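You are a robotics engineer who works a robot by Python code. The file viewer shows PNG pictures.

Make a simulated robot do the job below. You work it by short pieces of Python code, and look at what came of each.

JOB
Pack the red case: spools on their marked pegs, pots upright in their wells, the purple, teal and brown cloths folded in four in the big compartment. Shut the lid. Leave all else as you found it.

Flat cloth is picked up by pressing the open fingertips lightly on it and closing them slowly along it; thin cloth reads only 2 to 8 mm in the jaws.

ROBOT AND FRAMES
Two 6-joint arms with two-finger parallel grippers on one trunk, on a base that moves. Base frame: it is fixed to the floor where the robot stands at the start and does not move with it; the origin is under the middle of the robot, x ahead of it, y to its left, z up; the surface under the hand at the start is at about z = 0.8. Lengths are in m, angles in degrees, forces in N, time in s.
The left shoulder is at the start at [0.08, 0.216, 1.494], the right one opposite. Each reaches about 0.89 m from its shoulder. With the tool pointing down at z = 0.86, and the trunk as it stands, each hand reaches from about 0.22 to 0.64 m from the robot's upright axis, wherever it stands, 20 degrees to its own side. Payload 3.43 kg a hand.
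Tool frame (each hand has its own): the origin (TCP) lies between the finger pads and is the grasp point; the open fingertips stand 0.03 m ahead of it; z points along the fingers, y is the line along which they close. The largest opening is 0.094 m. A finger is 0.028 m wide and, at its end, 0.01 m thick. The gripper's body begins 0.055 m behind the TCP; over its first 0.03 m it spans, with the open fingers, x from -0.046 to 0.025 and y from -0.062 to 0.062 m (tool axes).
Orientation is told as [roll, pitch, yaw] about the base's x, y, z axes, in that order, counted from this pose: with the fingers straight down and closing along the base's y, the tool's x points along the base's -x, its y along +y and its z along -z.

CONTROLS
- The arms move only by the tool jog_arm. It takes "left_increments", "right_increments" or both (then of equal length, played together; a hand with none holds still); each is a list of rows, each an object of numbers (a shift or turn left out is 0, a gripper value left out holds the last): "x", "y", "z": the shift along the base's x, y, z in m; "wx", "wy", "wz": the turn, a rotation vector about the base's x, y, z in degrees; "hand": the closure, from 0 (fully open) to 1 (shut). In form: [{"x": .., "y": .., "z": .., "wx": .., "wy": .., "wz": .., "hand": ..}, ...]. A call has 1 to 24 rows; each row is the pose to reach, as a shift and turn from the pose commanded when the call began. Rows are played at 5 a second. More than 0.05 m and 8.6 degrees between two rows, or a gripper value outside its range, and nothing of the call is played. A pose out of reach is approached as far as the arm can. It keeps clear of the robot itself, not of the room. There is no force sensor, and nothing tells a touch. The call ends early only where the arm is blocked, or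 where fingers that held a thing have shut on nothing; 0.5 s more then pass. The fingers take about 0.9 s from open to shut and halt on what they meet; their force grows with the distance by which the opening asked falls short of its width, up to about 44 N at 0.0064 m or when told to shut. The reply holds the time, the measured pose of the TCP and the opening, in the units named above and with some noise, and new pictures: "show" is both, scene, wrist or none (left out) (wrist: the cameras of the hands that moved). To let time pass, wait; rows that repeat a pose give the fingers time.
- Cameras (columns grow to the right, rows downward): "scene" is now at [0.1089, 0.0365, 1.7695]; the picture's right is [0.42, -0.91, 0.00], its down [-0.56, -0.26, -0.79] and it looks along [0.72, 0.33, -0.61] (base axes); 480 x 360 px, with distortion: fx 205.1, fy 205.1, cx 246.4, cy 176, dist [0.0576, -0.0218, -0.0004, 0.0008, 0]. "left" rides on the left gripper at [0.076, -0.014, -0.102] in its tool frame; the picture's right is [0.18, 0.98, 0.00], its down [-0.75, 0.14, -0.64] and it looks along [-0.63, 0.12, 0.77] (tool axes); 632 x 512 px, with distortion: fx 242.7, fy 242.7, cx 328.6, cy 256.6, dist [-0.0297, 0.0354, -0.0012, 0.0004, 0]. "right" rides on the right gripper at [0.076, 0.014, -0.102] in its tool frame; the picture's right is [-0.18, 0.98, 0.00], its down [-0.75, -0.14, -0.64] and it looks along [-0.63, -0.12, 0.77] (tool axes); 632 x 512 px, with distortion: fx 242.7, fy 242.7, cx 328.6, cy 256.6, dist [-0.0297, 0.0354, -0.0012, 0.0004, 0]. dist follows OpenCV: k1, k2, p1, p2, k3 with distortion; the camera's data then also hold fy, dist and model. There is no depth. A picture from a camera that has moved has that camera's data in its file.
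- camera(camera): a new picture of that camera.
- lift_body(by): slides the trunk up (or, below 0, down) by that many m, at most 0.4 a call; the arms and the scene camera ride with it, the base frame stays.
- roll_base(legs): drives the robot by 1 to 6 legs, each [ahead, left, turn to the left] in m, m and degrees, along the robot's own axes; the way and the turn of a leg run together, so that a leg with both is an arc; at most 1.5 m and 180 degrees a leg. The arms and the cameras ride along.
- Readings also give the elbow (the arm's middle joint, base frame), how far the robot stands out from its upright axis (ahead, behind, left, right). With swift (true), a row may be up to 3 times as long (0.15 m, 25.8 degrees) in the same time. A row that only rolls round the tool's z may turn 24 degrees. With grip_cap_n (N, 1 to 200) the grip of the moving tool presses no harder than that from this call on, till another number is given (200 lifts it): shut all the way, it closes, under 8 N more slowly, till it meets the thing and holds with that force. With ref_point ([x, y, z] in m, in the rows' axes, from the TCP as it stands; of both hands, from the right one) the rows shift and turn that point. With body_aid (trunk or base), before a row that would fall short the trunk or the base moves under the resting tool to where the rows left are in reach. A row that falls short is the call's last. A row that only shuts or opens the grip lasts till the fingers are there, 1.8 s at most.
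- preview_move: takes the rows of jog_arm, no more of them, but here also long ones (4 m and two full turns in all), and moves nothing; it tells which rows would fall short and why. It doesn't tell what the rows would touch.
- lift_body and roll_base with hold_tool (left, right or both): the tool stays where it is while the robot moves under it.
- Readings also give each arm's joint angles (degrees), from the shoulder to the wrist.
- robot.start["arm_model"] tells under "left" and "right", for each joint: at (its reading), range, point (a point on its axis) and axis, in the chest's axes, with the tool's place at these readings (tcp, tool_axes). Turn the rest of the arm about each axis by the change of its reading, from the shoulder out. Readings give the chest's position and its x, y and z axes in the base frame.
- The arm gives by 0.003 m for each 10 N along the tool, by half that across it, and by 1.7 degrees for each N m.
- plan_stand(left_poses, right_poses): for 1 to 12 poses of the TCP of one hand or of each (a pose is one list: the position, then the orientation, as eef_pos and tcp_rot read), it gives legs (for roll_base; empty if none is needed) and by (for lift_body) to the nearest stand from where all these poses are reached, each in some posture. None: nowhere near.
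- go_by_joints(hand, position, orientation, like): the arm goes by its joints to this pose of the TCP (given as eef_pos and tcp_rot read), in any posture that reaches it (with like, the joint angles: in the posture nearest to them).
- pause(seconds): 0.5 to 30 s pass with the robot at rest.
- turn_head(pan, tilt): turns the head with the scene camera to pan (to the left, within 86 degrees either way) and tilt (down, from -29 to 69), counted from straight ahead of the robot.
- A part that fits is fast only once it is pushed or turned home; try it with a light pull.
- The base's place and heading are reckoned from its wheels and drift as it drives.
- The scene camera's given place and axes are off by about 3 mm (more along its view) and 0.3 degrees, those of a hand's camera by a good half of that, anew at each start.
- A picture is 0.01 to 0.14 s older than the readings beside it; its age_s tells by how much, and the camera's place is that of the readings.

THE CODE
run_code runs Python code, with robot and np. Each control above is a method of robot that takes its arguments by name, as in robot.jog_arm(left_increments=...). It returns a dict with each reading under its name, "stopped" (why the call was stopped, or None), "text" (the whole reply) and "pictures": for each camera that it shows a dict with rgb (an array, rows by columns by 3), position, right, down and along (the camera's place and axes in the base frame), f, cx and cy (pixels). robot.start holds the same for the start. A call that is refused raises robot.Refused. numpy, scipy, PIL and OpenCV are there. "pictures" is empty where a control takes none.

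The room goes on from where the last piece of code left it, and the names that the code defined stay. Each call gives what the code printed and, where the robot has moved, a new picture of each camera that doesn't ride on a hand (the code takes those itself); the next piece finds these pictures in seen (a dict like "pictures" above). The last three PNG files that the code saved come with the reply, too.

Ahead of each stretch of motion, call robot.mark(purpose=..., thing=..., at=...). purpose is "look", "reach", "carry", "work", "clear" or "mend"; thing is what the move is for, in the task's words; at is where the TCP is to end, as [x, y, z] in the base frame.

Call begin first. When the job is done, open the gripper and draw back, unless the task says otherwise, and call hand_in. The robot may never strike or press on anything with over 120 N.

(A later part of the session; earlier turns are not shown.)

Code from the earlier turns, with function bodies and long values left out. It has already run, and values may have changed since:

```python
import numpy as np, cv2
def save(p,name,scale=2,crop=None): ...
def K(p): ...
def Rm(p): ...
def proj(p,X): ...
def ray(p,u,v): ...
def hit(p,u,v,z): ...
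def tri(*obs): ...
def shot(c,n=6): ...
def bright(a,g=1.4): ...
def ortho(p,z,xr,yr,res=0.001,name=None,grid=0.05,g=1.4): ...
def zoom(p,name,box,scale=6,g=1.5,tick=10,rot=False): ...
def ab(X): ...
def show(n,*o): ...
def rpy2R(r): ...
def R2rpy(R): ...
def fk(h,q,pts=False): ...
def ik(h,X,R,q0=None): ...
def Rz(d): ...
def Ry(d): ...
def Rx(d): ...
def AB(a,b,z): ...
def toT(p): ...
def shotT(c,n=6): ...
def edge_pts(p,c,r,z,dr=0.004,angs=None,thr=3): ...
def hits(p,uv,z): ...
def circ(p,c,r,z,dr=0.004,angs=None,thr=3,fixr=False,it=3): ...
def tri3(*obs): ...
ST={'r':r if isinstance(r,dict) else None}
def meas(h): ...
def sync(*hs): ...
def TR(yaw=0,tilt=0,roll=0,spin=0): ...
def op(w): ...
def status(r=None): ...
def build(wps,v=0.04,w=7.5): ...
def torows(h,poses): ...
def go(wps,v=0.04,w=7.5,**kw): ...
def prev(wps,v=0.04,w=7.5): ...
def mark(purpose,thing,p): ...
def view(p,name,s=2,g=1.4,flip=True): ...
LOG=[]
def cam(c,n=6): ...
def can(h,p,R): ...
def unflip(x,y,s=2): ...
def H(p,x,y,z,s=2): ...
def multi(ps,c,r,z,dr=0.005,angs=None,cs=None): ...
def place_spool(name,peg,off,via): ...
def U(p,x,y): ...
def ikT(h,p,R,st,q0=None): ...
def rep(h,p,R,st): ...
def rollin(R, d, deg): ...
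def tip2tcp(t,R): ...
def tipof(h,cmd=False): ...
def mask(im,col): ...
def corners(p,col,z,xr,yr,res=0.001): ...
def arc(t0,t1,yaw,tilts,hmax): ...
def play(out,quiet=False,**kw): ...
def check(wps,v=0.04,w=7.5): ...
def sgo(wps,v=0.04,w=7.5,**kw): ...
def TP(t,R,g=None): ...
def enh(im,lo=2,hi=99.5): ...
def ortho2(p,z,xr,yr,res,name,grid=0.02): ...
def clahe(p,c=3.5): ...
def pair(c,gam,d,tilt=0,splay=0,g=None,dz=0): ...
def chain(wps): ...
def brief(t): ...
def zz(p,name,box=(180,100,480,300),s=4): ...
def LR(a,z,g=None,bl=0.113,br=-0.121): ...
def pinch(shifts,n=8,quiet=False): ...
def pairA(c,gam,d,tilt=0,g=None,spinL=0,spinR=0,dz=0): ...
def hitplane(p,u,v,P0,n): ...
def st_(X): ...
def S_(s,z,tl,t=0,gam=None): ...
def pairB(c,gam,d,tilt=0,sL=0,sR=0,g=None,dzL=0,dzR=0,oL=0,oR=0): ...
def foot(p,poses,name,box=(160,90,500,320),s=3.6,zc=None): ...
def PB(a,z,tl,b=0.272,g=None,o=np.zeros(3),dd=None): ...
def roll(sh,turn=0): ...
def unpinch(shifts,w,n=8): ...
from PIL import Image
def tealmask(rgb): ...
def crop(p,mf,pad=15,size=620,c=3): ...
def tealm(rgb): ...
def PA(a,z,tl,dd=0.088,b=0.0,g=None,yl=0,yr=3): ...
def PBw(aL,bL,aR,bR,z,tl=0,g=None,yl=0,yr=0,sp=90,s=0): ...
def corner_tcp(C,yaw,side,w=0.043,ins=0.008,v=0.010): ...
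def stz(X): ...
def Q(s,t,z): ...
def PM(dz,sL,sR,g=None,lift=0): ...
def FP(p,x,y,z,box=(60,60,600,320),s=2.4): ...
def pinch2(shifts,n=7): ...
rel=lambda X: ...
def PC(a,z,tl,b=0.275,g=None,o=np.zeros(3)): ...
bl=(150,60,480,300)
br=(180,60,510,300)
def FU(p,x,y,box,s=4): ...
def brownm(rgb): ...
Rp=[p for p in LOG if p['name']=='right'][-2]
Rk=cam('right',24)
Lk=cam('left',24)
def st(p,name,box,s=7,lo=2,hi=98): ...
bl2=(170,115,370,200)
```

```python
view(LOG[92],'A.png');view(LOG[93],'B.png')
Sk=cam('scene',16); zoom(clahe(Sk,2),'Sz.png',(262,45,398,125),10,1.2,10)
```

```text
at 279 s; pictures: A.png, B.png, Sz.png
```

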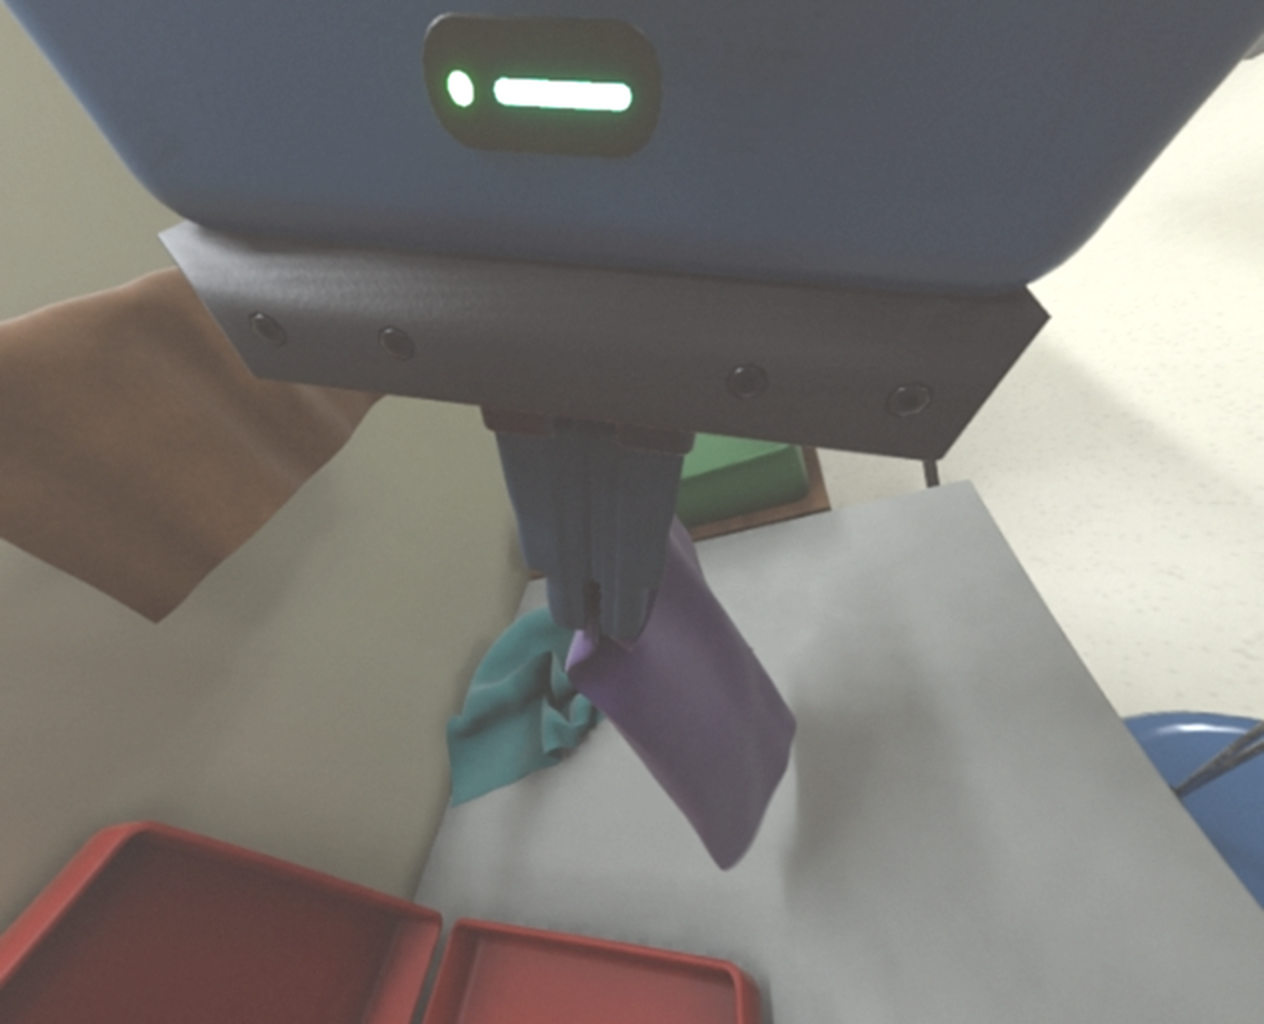

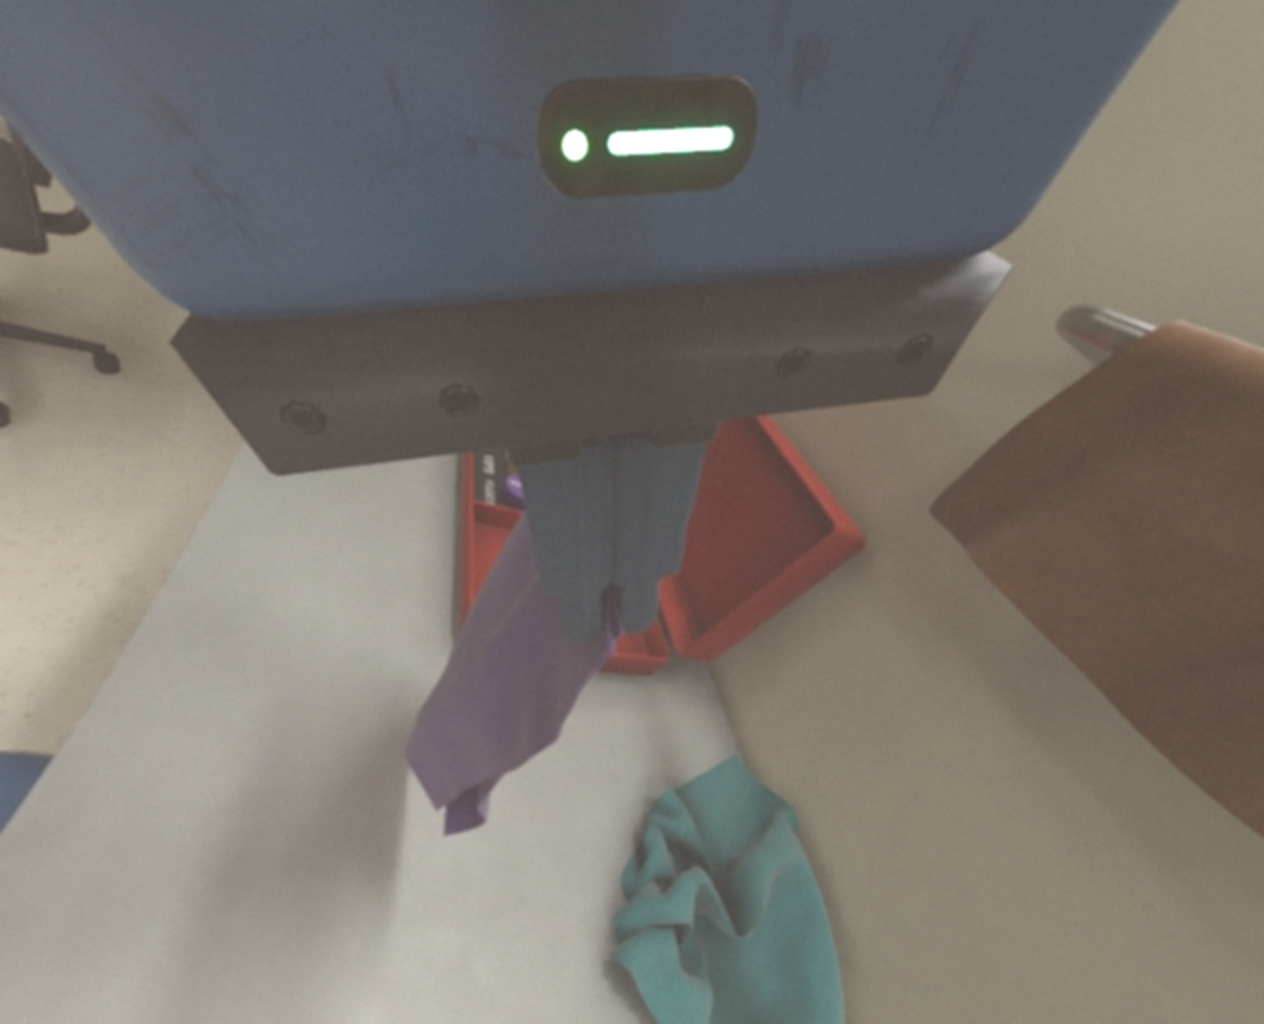

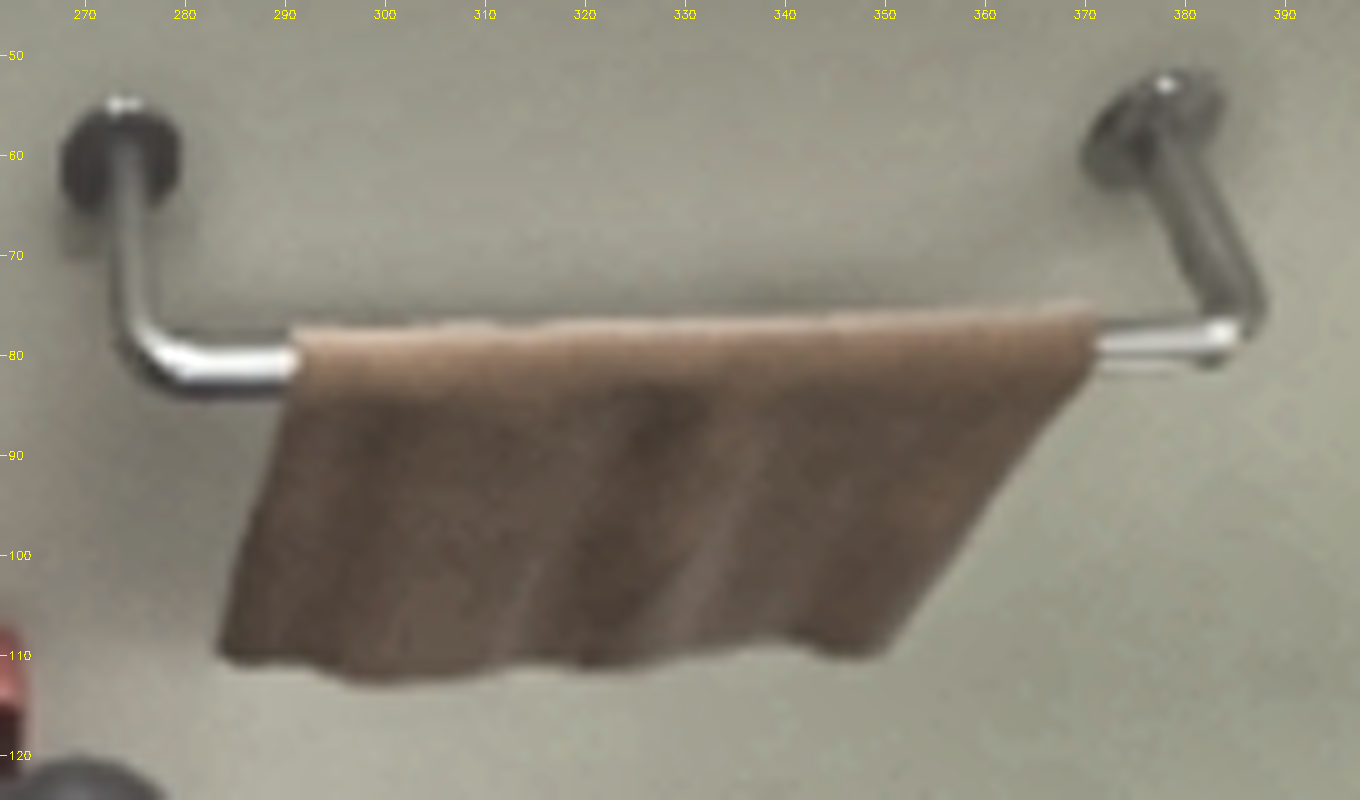

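```python
print('bottom-left',tri(U(LOG[92],156,624),U(LOG[93],929,510)),tri(U(LOG[92],156,624),U(LOG[93],929,510),U(LOG[162],1030,272)))
print('bottom-right',tri(U(LOG[141],1060,442),(Sk,350,110)))
S0=[p for p in LOG if p['name']=='scene' and p['i']>140 and p['i']<150][0]
zoom(clahe(S0,2),'Sz.png',(200,60,330,130),10,1.2,10)
ims=[]
for i in [52,55,130,141,164,165]:
    p=LOG[i]; uv=proj(p,np.array([[0.855,0.17,1.06],[0.855,-0.19,1.06],[0.855,-0.19,1.25],[0.855,0.17,1.25]])); x0,y0=np.clip(uv.min(0),0,None).astype(int); x1,y1=np.minimum(uv.max(0),[631,511]).astype(int)
    im=bright(clahe(p,2)['rgb'][y0:y1,x0:x1],1.3)[::-1,::-1]; s=min(640/im.shape[1],480/im.shape[0]); im=cv2.resize(im,None,fx=s,fy=s,interpolation=cv2.INTER_CUBIC); c=np.zeros((481,641,3),np.uint8); c[:im.shape[0],:im.shape[1]]=im; cv2.putText(c,str(i),(5,20),0,0.7,(255,255,0),2); ims.append(c)
Image.fromarray(np.vstack([np.hstack(ims[:3]),np.hstack(ims[3:])])).save('T.png')
```

```text
bottom-left (array([0.8403, 0.1257, 1.1151]), [0.002706609414851439, 0.002706609414851193]) (array([0.8373, 0.1259, 1.116 ]), [0.0024807503943917873, 0.0034927619570167103, 0.0015282290450247097])
bottom-right (array([ 0.8266, -0.1145,  1.1176]), [0.0010006285363315917, 0.0010006285363315882])
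at 279 s; pictures: Sz.png, T.png
```

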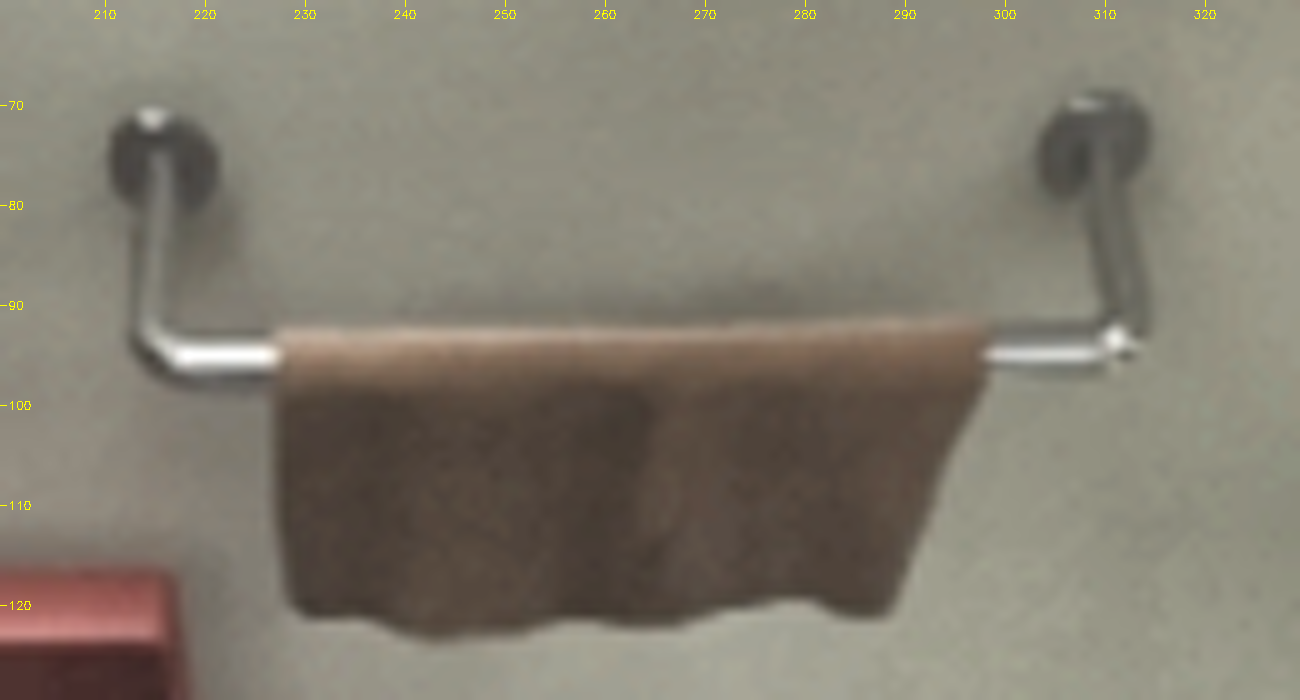

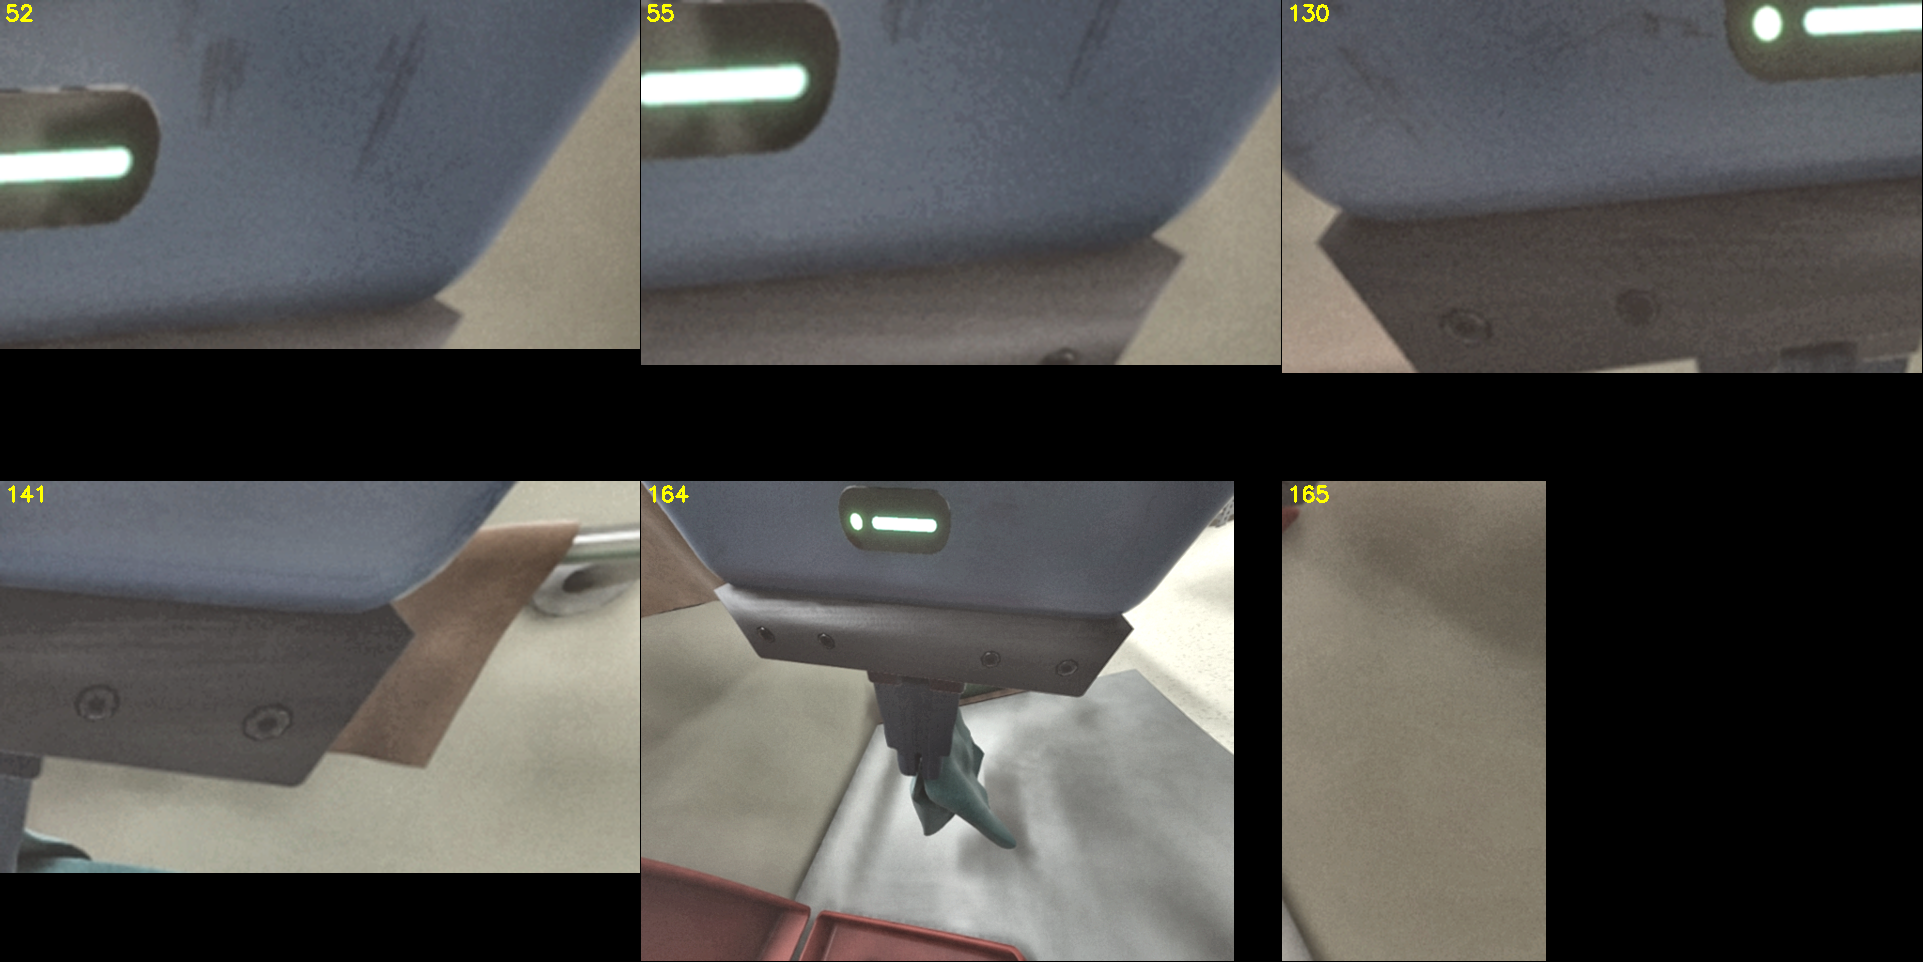

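```python
print('top-left rail',tri((Sk,291,80.7),(S0,227.5,95),U(LOG[93],1145,340)))
print('top-right rail',tri((Sk,371,78.8),(S0,298.3,94.3),U(LOG[141],1200,228)))
print('top-right crest',tri((Sk,371,75),(S0,298.3,91.3),U(LOG[141],1203,209)))
print('bottom-right',tri((Sk,350,110),(S0,288.5,121),U(LOG[141],1060,442)))
print('bottom-left',tri((Sk,283.2,110),(S0,228.3,119.5),U(LOG[92],156,624),U(LOG[93],929,510),U(LOG[162],1030,272)))
print('mount L',tri((Sk,274,60.5),(S0,216,75.5)),'mount R',tri((Sk,377,57.5),(S0,309.5,74),U(LOG[141],1208,268)))
st(LOG[165],'f2.png',(0,330,130,420),9); st(LOG[164],'f1.png',(530,350,632,420),10)
```

```text
top-left rail (array([0.8332, 0.1178, 1.2329]), [0.0022935023208646614, 0.0022711661359482026, 0.004424592357862919])
top-right rail (array([ 0.8367, -0.1276,  1.2337]), [0.0011876833811723642, 0.0012484344494446396, 0.00045205640527590295])
top-right crest (array([ 0.8415, -0.1256,  1.2426]), [0.0006330214094704516, 0.0008005538971305252, 0.000910575383491957])
bottom-right (array([ 0.8256, -0.1139,  1.1178]), [0.0013435622516342694, 0.0006050963608829148, 0.0007977791781420478])
bottom-left (array([0.8341, 0.1235, 1.1162]), [0.0034191275404346234, 0.0010327897004610562, 0.004815253565677978, 0.002722359397313372, 0.0012004342492219875])
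mount L (array([0.9362, 0.1624, 1.232 ]), [0.00041897326490019217, 0.0004189732649002824]) mount R (array([ 0.946 , -0.1792,  1.2298]), [0.000269923475034487, 0.0010508941700900496, 0.0012716785899615877])
at 279 s; pictures: f2.png, f1.png
```

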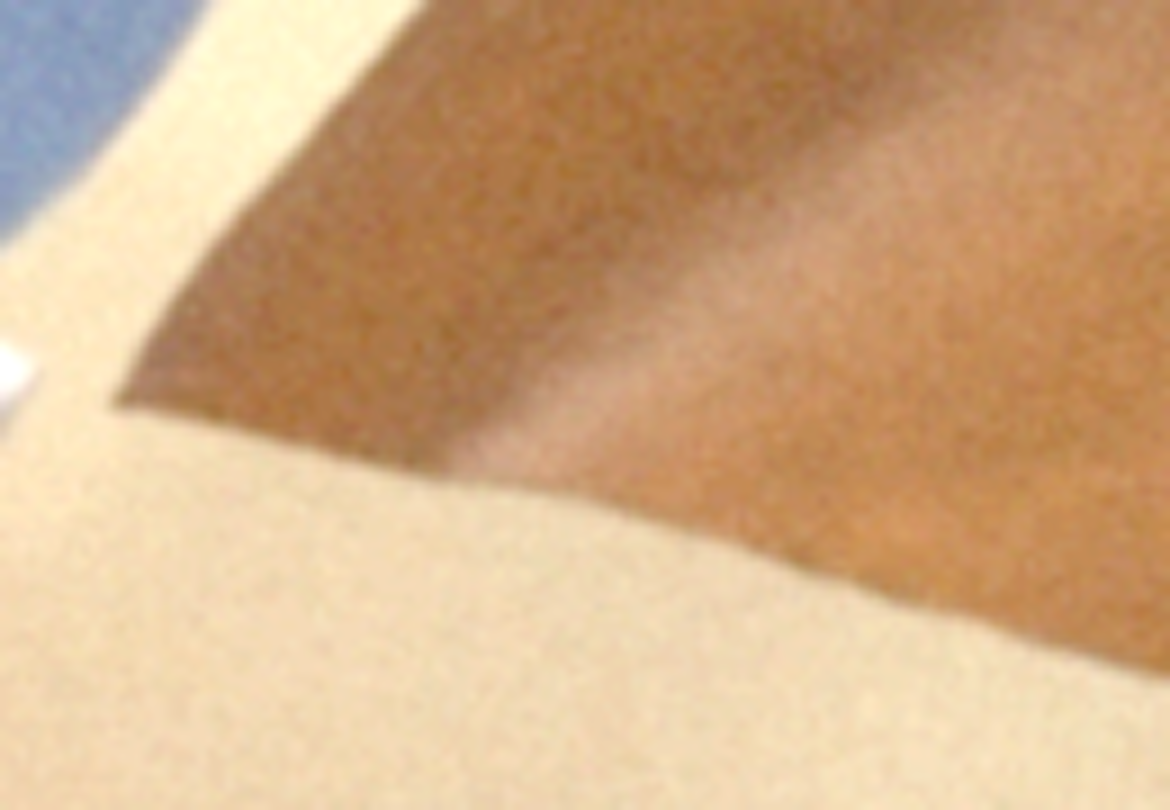

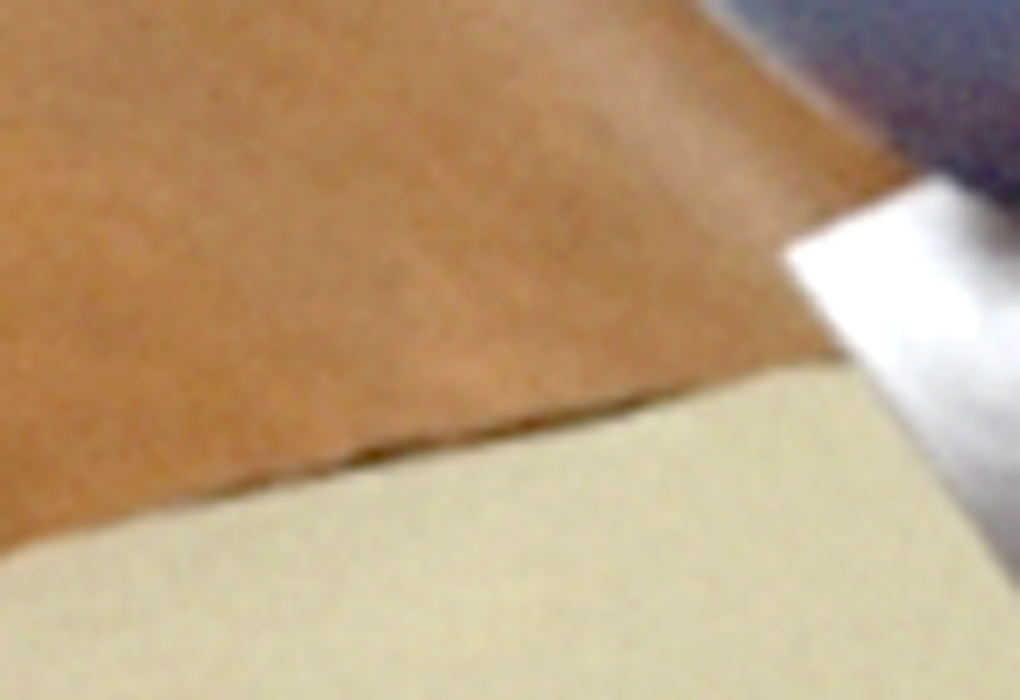

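```python
def PR(a,z,tl,bl=0.10,br=-0.109,g=None,o=np.zeros(3),yaw=0): return {'left':TP(np.array([a,bl,z])-o,TR(yaw,tl,0,-90),g),'right':TP(np.array([a,br,z])-o,TR(yaw,tl,0,90),g)}
for da,dzc in [(-0.012,0.065),(-0.012,0.084),(0.0,0.084)]:
  o=np.array([da,-0.214,dzc])
  for tl in [20,25,30,35]:
    print(da,dzc,tl,chain([PR(0.74,1.1,tl,o=o),PR(0.78,1.285,tl+5,o=o),PR(0.815,1.27,tl,o=o),PR(0.841,1.225,tl,o=o),PR(0.825,1.255,tl,o=o),PR(0.78,1.275,tl+8,o=o),PR(0.70,1.26,tl+15,o=o),PR(0.70,1.12,tl+5,o=o)])[:170])
print(robot.start['arm_model']['left']['range'])
```

```text
-0.012 0.065 20 left hand would fall short: row 2, 3, 4, 5, 6, 7, 8 (row 2: joint 5 at its end (1 is at the shoulder); short by 0.111 m and 2.0 degrees; another posture of the arm reache
-0.012 0.065 25 left hand would fall short: row 2, 3, 6, 7 (row 2: joint 5 at its end (1 is at the shoulder); short by 0.068 m and 1.0 degrees; another posture of the arm reaches the las
-0.012 0.065 30 left hand would fall short: row 2 (row 2: joint 5 at its end (1 is at the shoulder); short by 0.018 m and 0.0 degrees; another posture of the arm reaches the last pose; w
-0.012 0.065 35 every row is in reach
-0.012 0.084 20 left hand would fall short: row 2, 3, 5, 6, 7 (row 2: joint 5 at its end (1 is at the shoulder); short by 0.083 m and 2.0 degrees; another posture of the arm reaches the 
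-0.012 0.084 25 left hand would fall short: row 2, 3 (row 2: joint 5 at its end (1 is at the shoulder); short by 0.037 m and 1.0 degrees; another posture of the arm reaches the last pose
-0.012 0.084 30 right hand would fall short: row 2 (row 2: joint 5 at its end (1 is at the shoulder); short by 0.007 m and 0.0 degrees; another posture of the arm reaches the last pose; 
-0.012 0.084 35 every row is in reach
0.0 0.084 20 left hand would fall short: row 2, 3, 4, 5, 6, 7, 8 (row 2: joint 5 at its end (1 is at the shoulder); short by 0.095 m and 2.0 degrees; another posture of the arm reache
0.0 0.084 25 left hand would fall short: row 2, 3, 6 (row 2: joint 5 at its end (1 is at the shoulder); short by 0.049 m and 1.0 degrees; another posture of the arm reaches the last p
0.0 0.084 30 right hand would fall short: row 2, 3 (row 2: joint 5 at its end (1 is at the shoulder); short by 0.02 m and 0.0 degrees; another posture of the arm reaches the last pose
0.0 0.084 35 every row is in reach
[[-107.0, 107.0], [-66.0, 124.0], [0.0, 0.0], [2.0, 147.0], [-164.0, 164.0], [-115.0, 115.0], [-172.0, 172.0]]
at 279 s; pictures: scene
```

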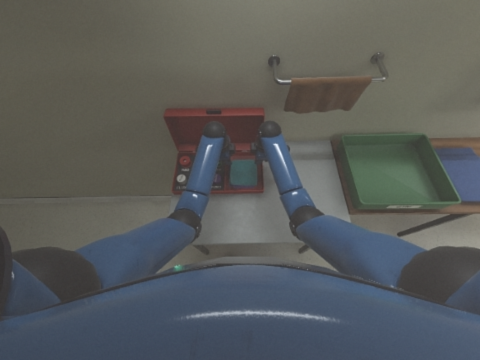

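```python
mark('reach','brown cloth: its fold on the rail',[0.825,-0.005,1.25])
o=np.array([-0.012,-0.214,0.075]); g36=op(0.042)
w=[{'left':TP([0.745,0.326,1.02],TR(0,26,-3,-90),g36),'right':TP([0.745,0.165,1.02],TR(0,26,3,90),g36)},PR(0.765,1.275,44,g=g36,o=o)]
if sgo(w,v=0.045):
    ST['r']=robot.lift_body(by=0.075); sync()
    roll([-0.012,-0.214,0])
    Lk=cam('left',6);Rk=cam('right',6);Sk=cam('scene',6)
    view(Lk,'L.png');view(Rk,'R.png')
```

```text
8 rows
left [0.7568 0.3152 1.2206] rpy [ 44.1   0.1 -90.1] open 0.0406 err [ 0.6  1.2 -1. ] q [-23.3, 26.5, 0.0, 122.2, -16.7, -106.3, -77.8]
right [0.7564 0.1064 1.2213] rpy [-44.1  -0.1  90.1] open 0.0412 err [ 0.3  1.4 -0.3] q [-10.6, 24.0, 0.0, 127.5, -7.6, -107.7, -84.6]
t 281.8 chest [0.1745 0.2541 1.4235] stopped None
left [0.7443 0.1096 1.2953] rpy [ 44.1  -0.1 -89.9] open 0.0406 err [0. 0. 0.] q [-23.3, 26.6, 0.0, 122.2, -16.7, -106.4, -77.8]
right [ 0.7447 -0.0992  1.2964] rpy [-44.1   0.1  90.3] open 0.0412 err [0. 0. 0.] q [-10.6, 24.0, 0.0, 127.5, -7.6, -107.7, -84.7]
t 285.4 chest [0.1624 0.0472 1.4979] stopped None
[0.1429, 0.0917, 18.6]
at 285 s; pictures: scene, L.png, R.png
```

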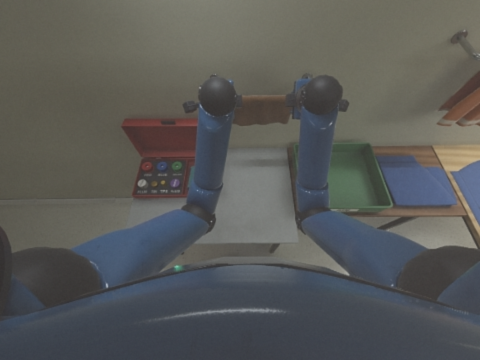

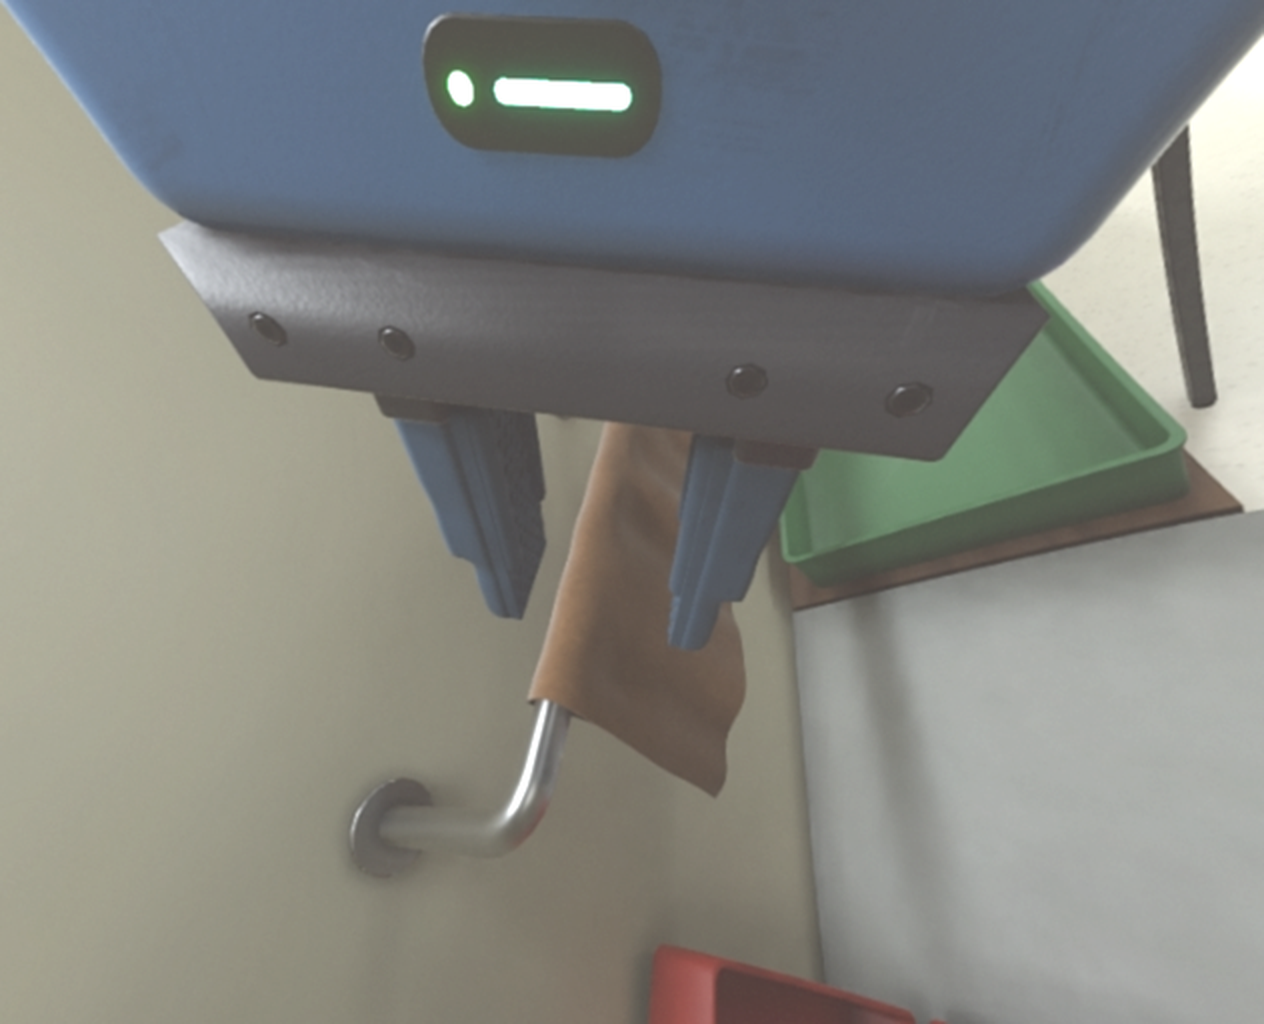

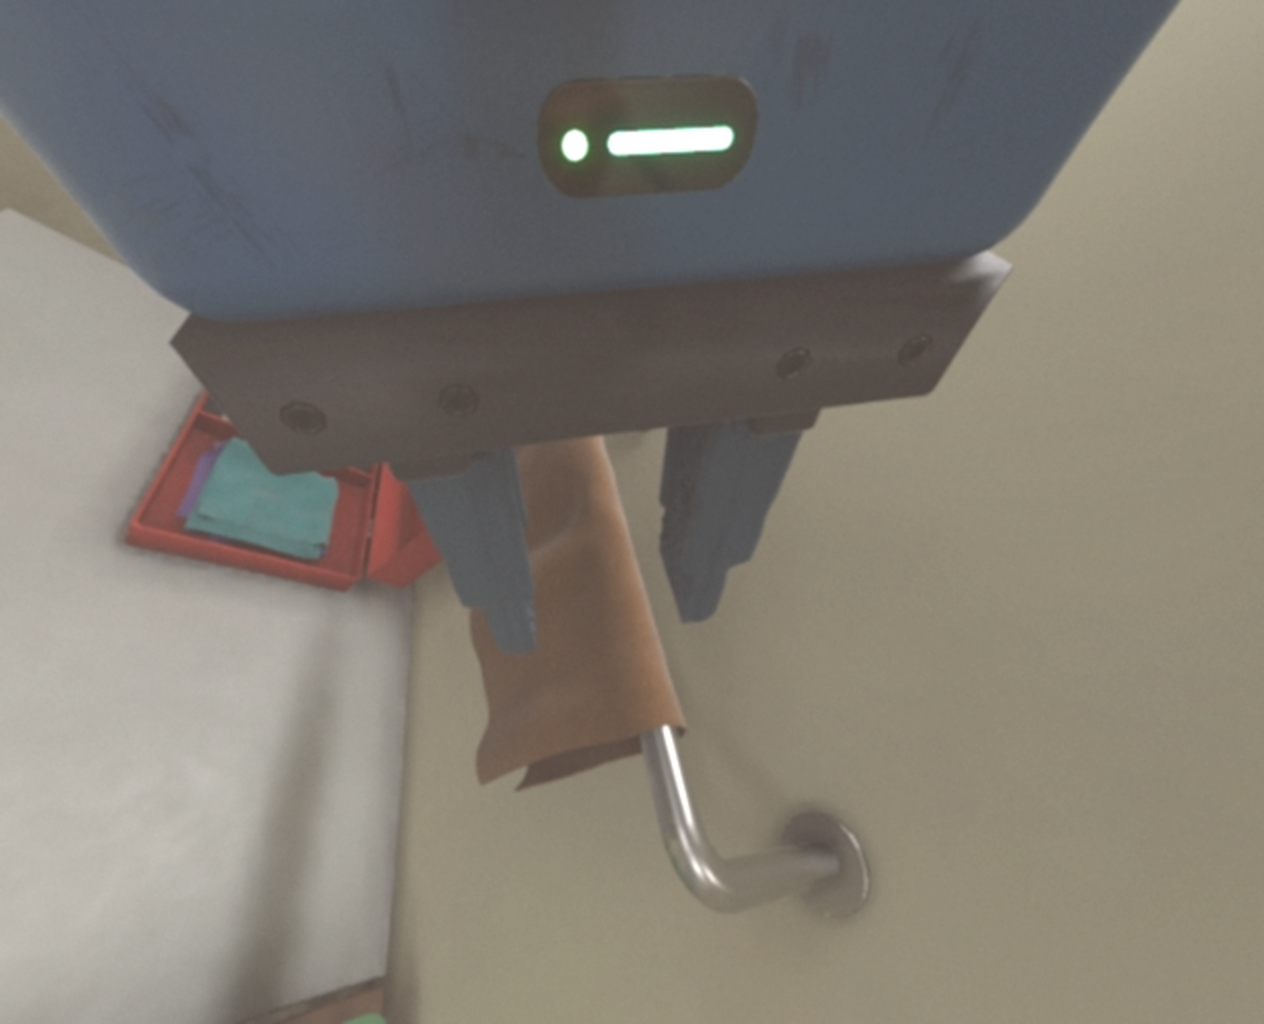

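```python
for nm,p,q in [('L rail',Lk,(554,706)),('L rail2',Lk,(540,770)),('L crest',Lk,(529,700)),('R rail',Rk,(658,733)),('R rail2',Rk,(672,810)),('R crest',Rk,(686,728))]:
    print(nm,H(p,*q,1.232),H(p,*q,1.242))
print('R flaps',hitplane(*U(Rk,481,785),np.array([0,-0.118,0]),np.array([0,1.,0])),hitplane(*U(Rk,515,791),np.array([0,-0.122,0]),np.array([0,1.,0])),H(Rk,481,785,1.117),H(Rk,515,791,1.12),H(Lk,716,797,1.116))
L1,R1=Lk,Rk
w=[PR(0.80,1.272,38,0.102,-0.106,g=g36),PR(0.8215,1.257,33,0.10,-0.107,g=g36)]
if sgo(w,v=0.03):
    Lk=cam('left',6);Rk=cam('right',6)
    foot(Lk,[],'f1.png',box=(220,60,460,300),s=4); foot(Rk,[],'f2.png',box=(220,60,460,300),s=4)
```

```text
L rail [0.8329 0.1233 1.232 ] [0.8195 0.1282 1.242 ]
L rail2 [0.8316 0.1481 1.232 ] [0.8183 0.151  1.242 ]
L crest [0.8523 0.1189 1.232 ] [0.8374 0.1241 1.242 ]
R rail [ 0.8308 -0.1241  1.232 ] [ 0.8178 -0.1282  1.242 ]
R rail2 [ 0.8283 -0.1514  1.232 ] [ 0.8155 -0.1534  1.242 ]
R crest [ 0.8513 -0.1208  1.232 ] [ 0.8366 -0.1251  1.242 ]
R flaps [ 0.8103 -0.118   1.1356] [ 0.8264 -0.122   1.1406] [ 0.8225 -0.1132  1.117 ] [ 0.8417 -0.1169  1.12  ] [0.831  0.1285 1.116 ]
3 rows
left [0.8065 0.0954 1.2815] rpy [ 33.    0.2 -89.9] open 0.0406 err [ 1.4 -4.6 -0.7] q [-20.1, 37.5, 0.0, 102.9, -11.5, -108.6, -76.9]
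right [ 0.807  -0.1114  1.2807] rpy [-32.7   0.   89.7] open 0.0412 err [ 1.8 -4.4 -1.5] q [-7.7, 34.7, 0.0, 108.5, -4.7, -110.7, -84.8]
t 287.0 chest [0.1632 0.0418 1.4979] stopped None
at 287 s; pictures: scene, f1.png, f2.png
```

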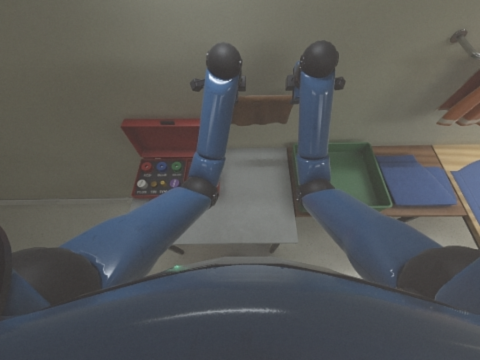

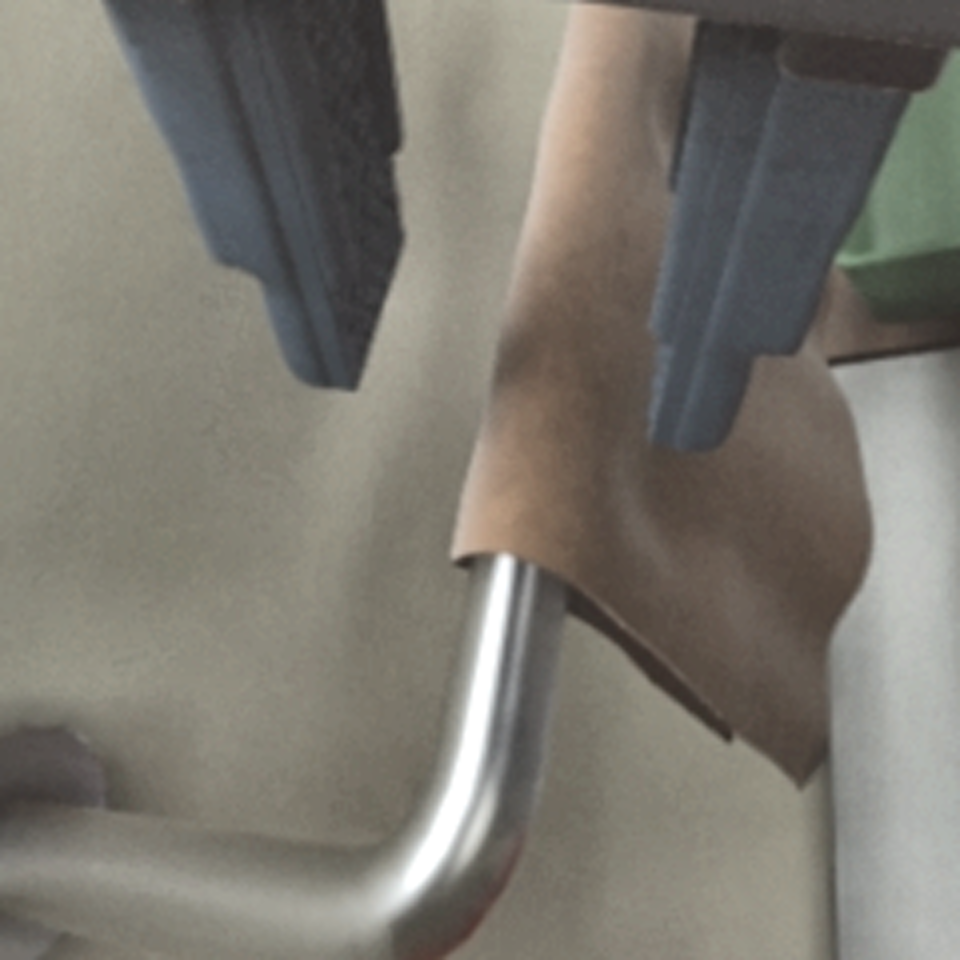

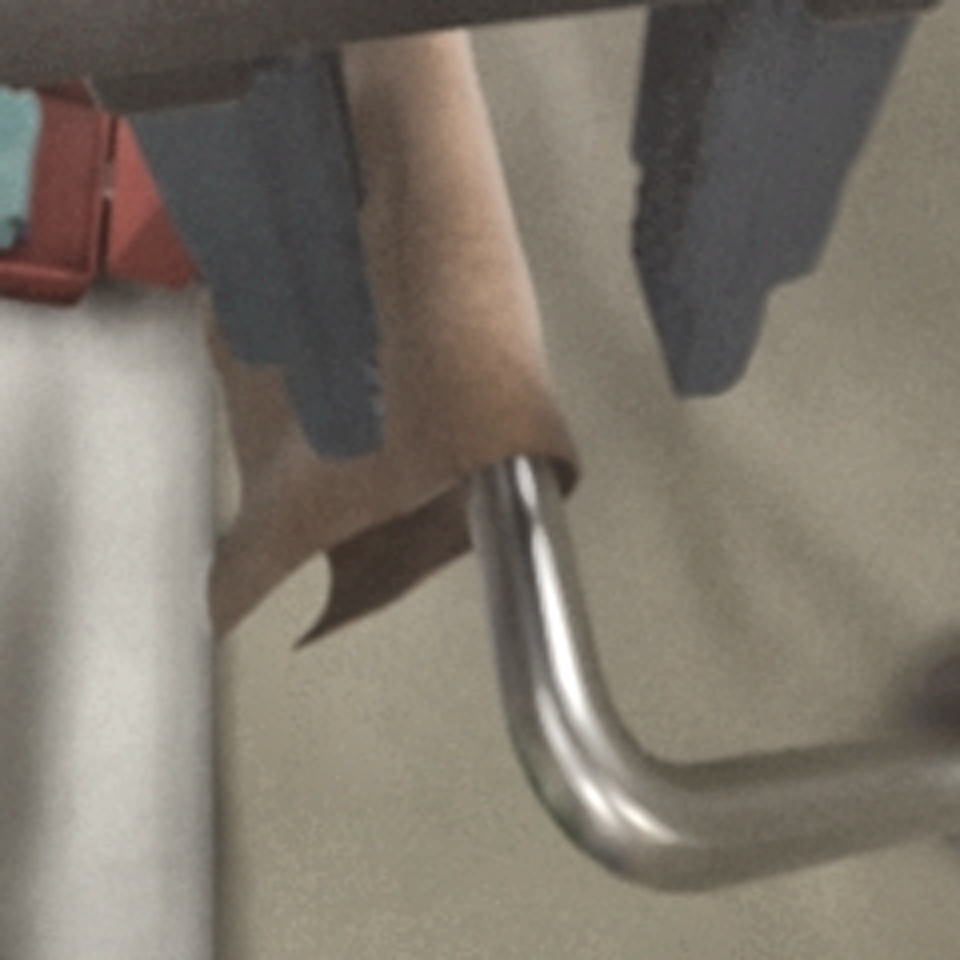

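```python
sync(); bx=(220,60,460,300)
def plane(p,a,b):
    n=np.cross(ray(*a),ray(*b)); n/=np.linalg.norm(n); return n,n@p['position']
def rail(pairs,b):
    A=[];B=[]
    for p,q1,q2 in pairs:
        n,c=plane(p,q1,q2); A.append([n[0],n[2]]); B.append(c-n[1]*b)
    return np.linalg.lstsq(np.array(A),np.array(B),rcond=None)[0]
print('L',rail([(L1,U(L1,554,706),U(L1,540,770)),(Lk,FU(Lk,519,600,bx),FU(Lk,495,740,bx))],0.13))
print('R',rail([(R1,U(R1,658,733),U(R1,672,810)),(Rk,FU(Rk,519,520,bx),FU(Rk,552,680,bx))],-0.135))
print('edge L',tri(U(L1,529,700),FU(Lk,452,558,bx)),'edge R',tri(U(R1,686,728),FU(Rk,578,470,bx)))
print('front L',tri(U(L1,716,797),FU(Lk,803,790,bx)),'back R',tri(U(R1,515,791),FU(Rk,293,650,bx)),'front R',tri(U(R1,481,785),FU(Rk,214,643,bx)))
for p,q1,q2 in [(Lk,(470,600),(566,600)),(Rk,(472,520),(566,515))]:
    r1,r2=ray(*FU(p,*q1,bx)),ray(*FU(p,*q2,bx)); X=hit(*FU(p,(q1[0]+q2[0])/2,q1[1],bx),1.232); print(X,np.arccos(r1@r2)*np.linalg.norm(X-p['position']))
print(hit(*FU(Lk,510,553,bx),1.241),hit(*FU(Rk,520,456,bx),1.242))
```

```text
L [0.8332 1.2315]
R [0.8367 1.2266]
edge L (array([0.8427, 0.1224, 1.2385]), [0.0001361940848197279, 0.00013619408481981254]) edge R (array([ 0.8433, -0.1235,  1.2372]), [0.0004918899539894183, 0.0004918899539895234])
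front L (array([0.8318, 0.1281, 1.1148]), [0.00010611318240881734, 0.00010611318240887765]) back R (array([ 0.8387, -0.118 ,  1.124 ]), [5.266509935535968e-05, 5.266509935528589e-05]) front R (array([ 0.8214, -0.1139,  1.1184]), [0.000334017854121089, 0.0003340178541211321])
[0.8331 0.1268 1.232 ] 0.014931379432161947
[ 0.8326 -0.1311  1.232 ] 0.015418114401739
[0.8295 0.1231 1.241 ] [ 0.8277 -0.125   1.242 ]
at 287 s; pictures: none, as the robot has not moved
```

```python
ax=np.array([np.sin(np.radians(33)),-np.cos(np.radians(33))]); c0=np.array([0.8331,1.2315])
def PRr(k,g=None,tl=33): q=c0+k*ax; return PR(q[0],q[1],tl,0.104,-0.105,g=g)
w=[dict(PRr(-0.008,op(0.036)),n=1.5),dict(PRr(0.006,op(0.03)),n=2)]
if sgo(w):
    go([dict(PRr(0.006,1.0),n=1)],grip_cap_n=12)
    Lk=cam('left',4);Rk=cam('right',4)
    foot(Lk,[],'f1.png',box=bx,s=4); foot(Rk,[],'f2.png',box=bx,s=4)
```

```text
4 rows
left [0.8179 0.1038 1.2531] rpy [ 32.9   0.3 -90.2] open 0.0296 err [-2.1 -0.2  1.5] q [-18.6, 35.5, 0.0, 100.0, -10.3, -103.7, -77.2]
right [ 0.8178 -0.1061  1.2528] rpy [-33.1   0.   90.2] open 0.0302 err [-2.2 -1.1  1.2] q [-8.0, 32.8, 0.0, 105.2, -4.5, -105.1, -84.5]
t 288.8 chest [0.1625 0.0418 1.4979] stopped None
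1 rows
left [0.8188 0.1041 1.2536] rpy [ 33.    0.  -89.9] open 0.0188 err [-1.2  0.1  2. ] q [-18.6, 35.6, 0.0, 100.1, -10.2, -103.8, -76.8]
right [ 0.8202 -0.1059  1.2543] rpy [-33.7   0.1  90.4] open 0.0186 err [ 0.2 -0.9  2.7] q [-8.0, 32.8, 0.0, 105.4, -4.5, -104.7, -84.6]
t 290.1 chest [0.1637 0.0421 1.498 ] stopped None
at 290 s; pictures: scene, f1.png, f2.png
```

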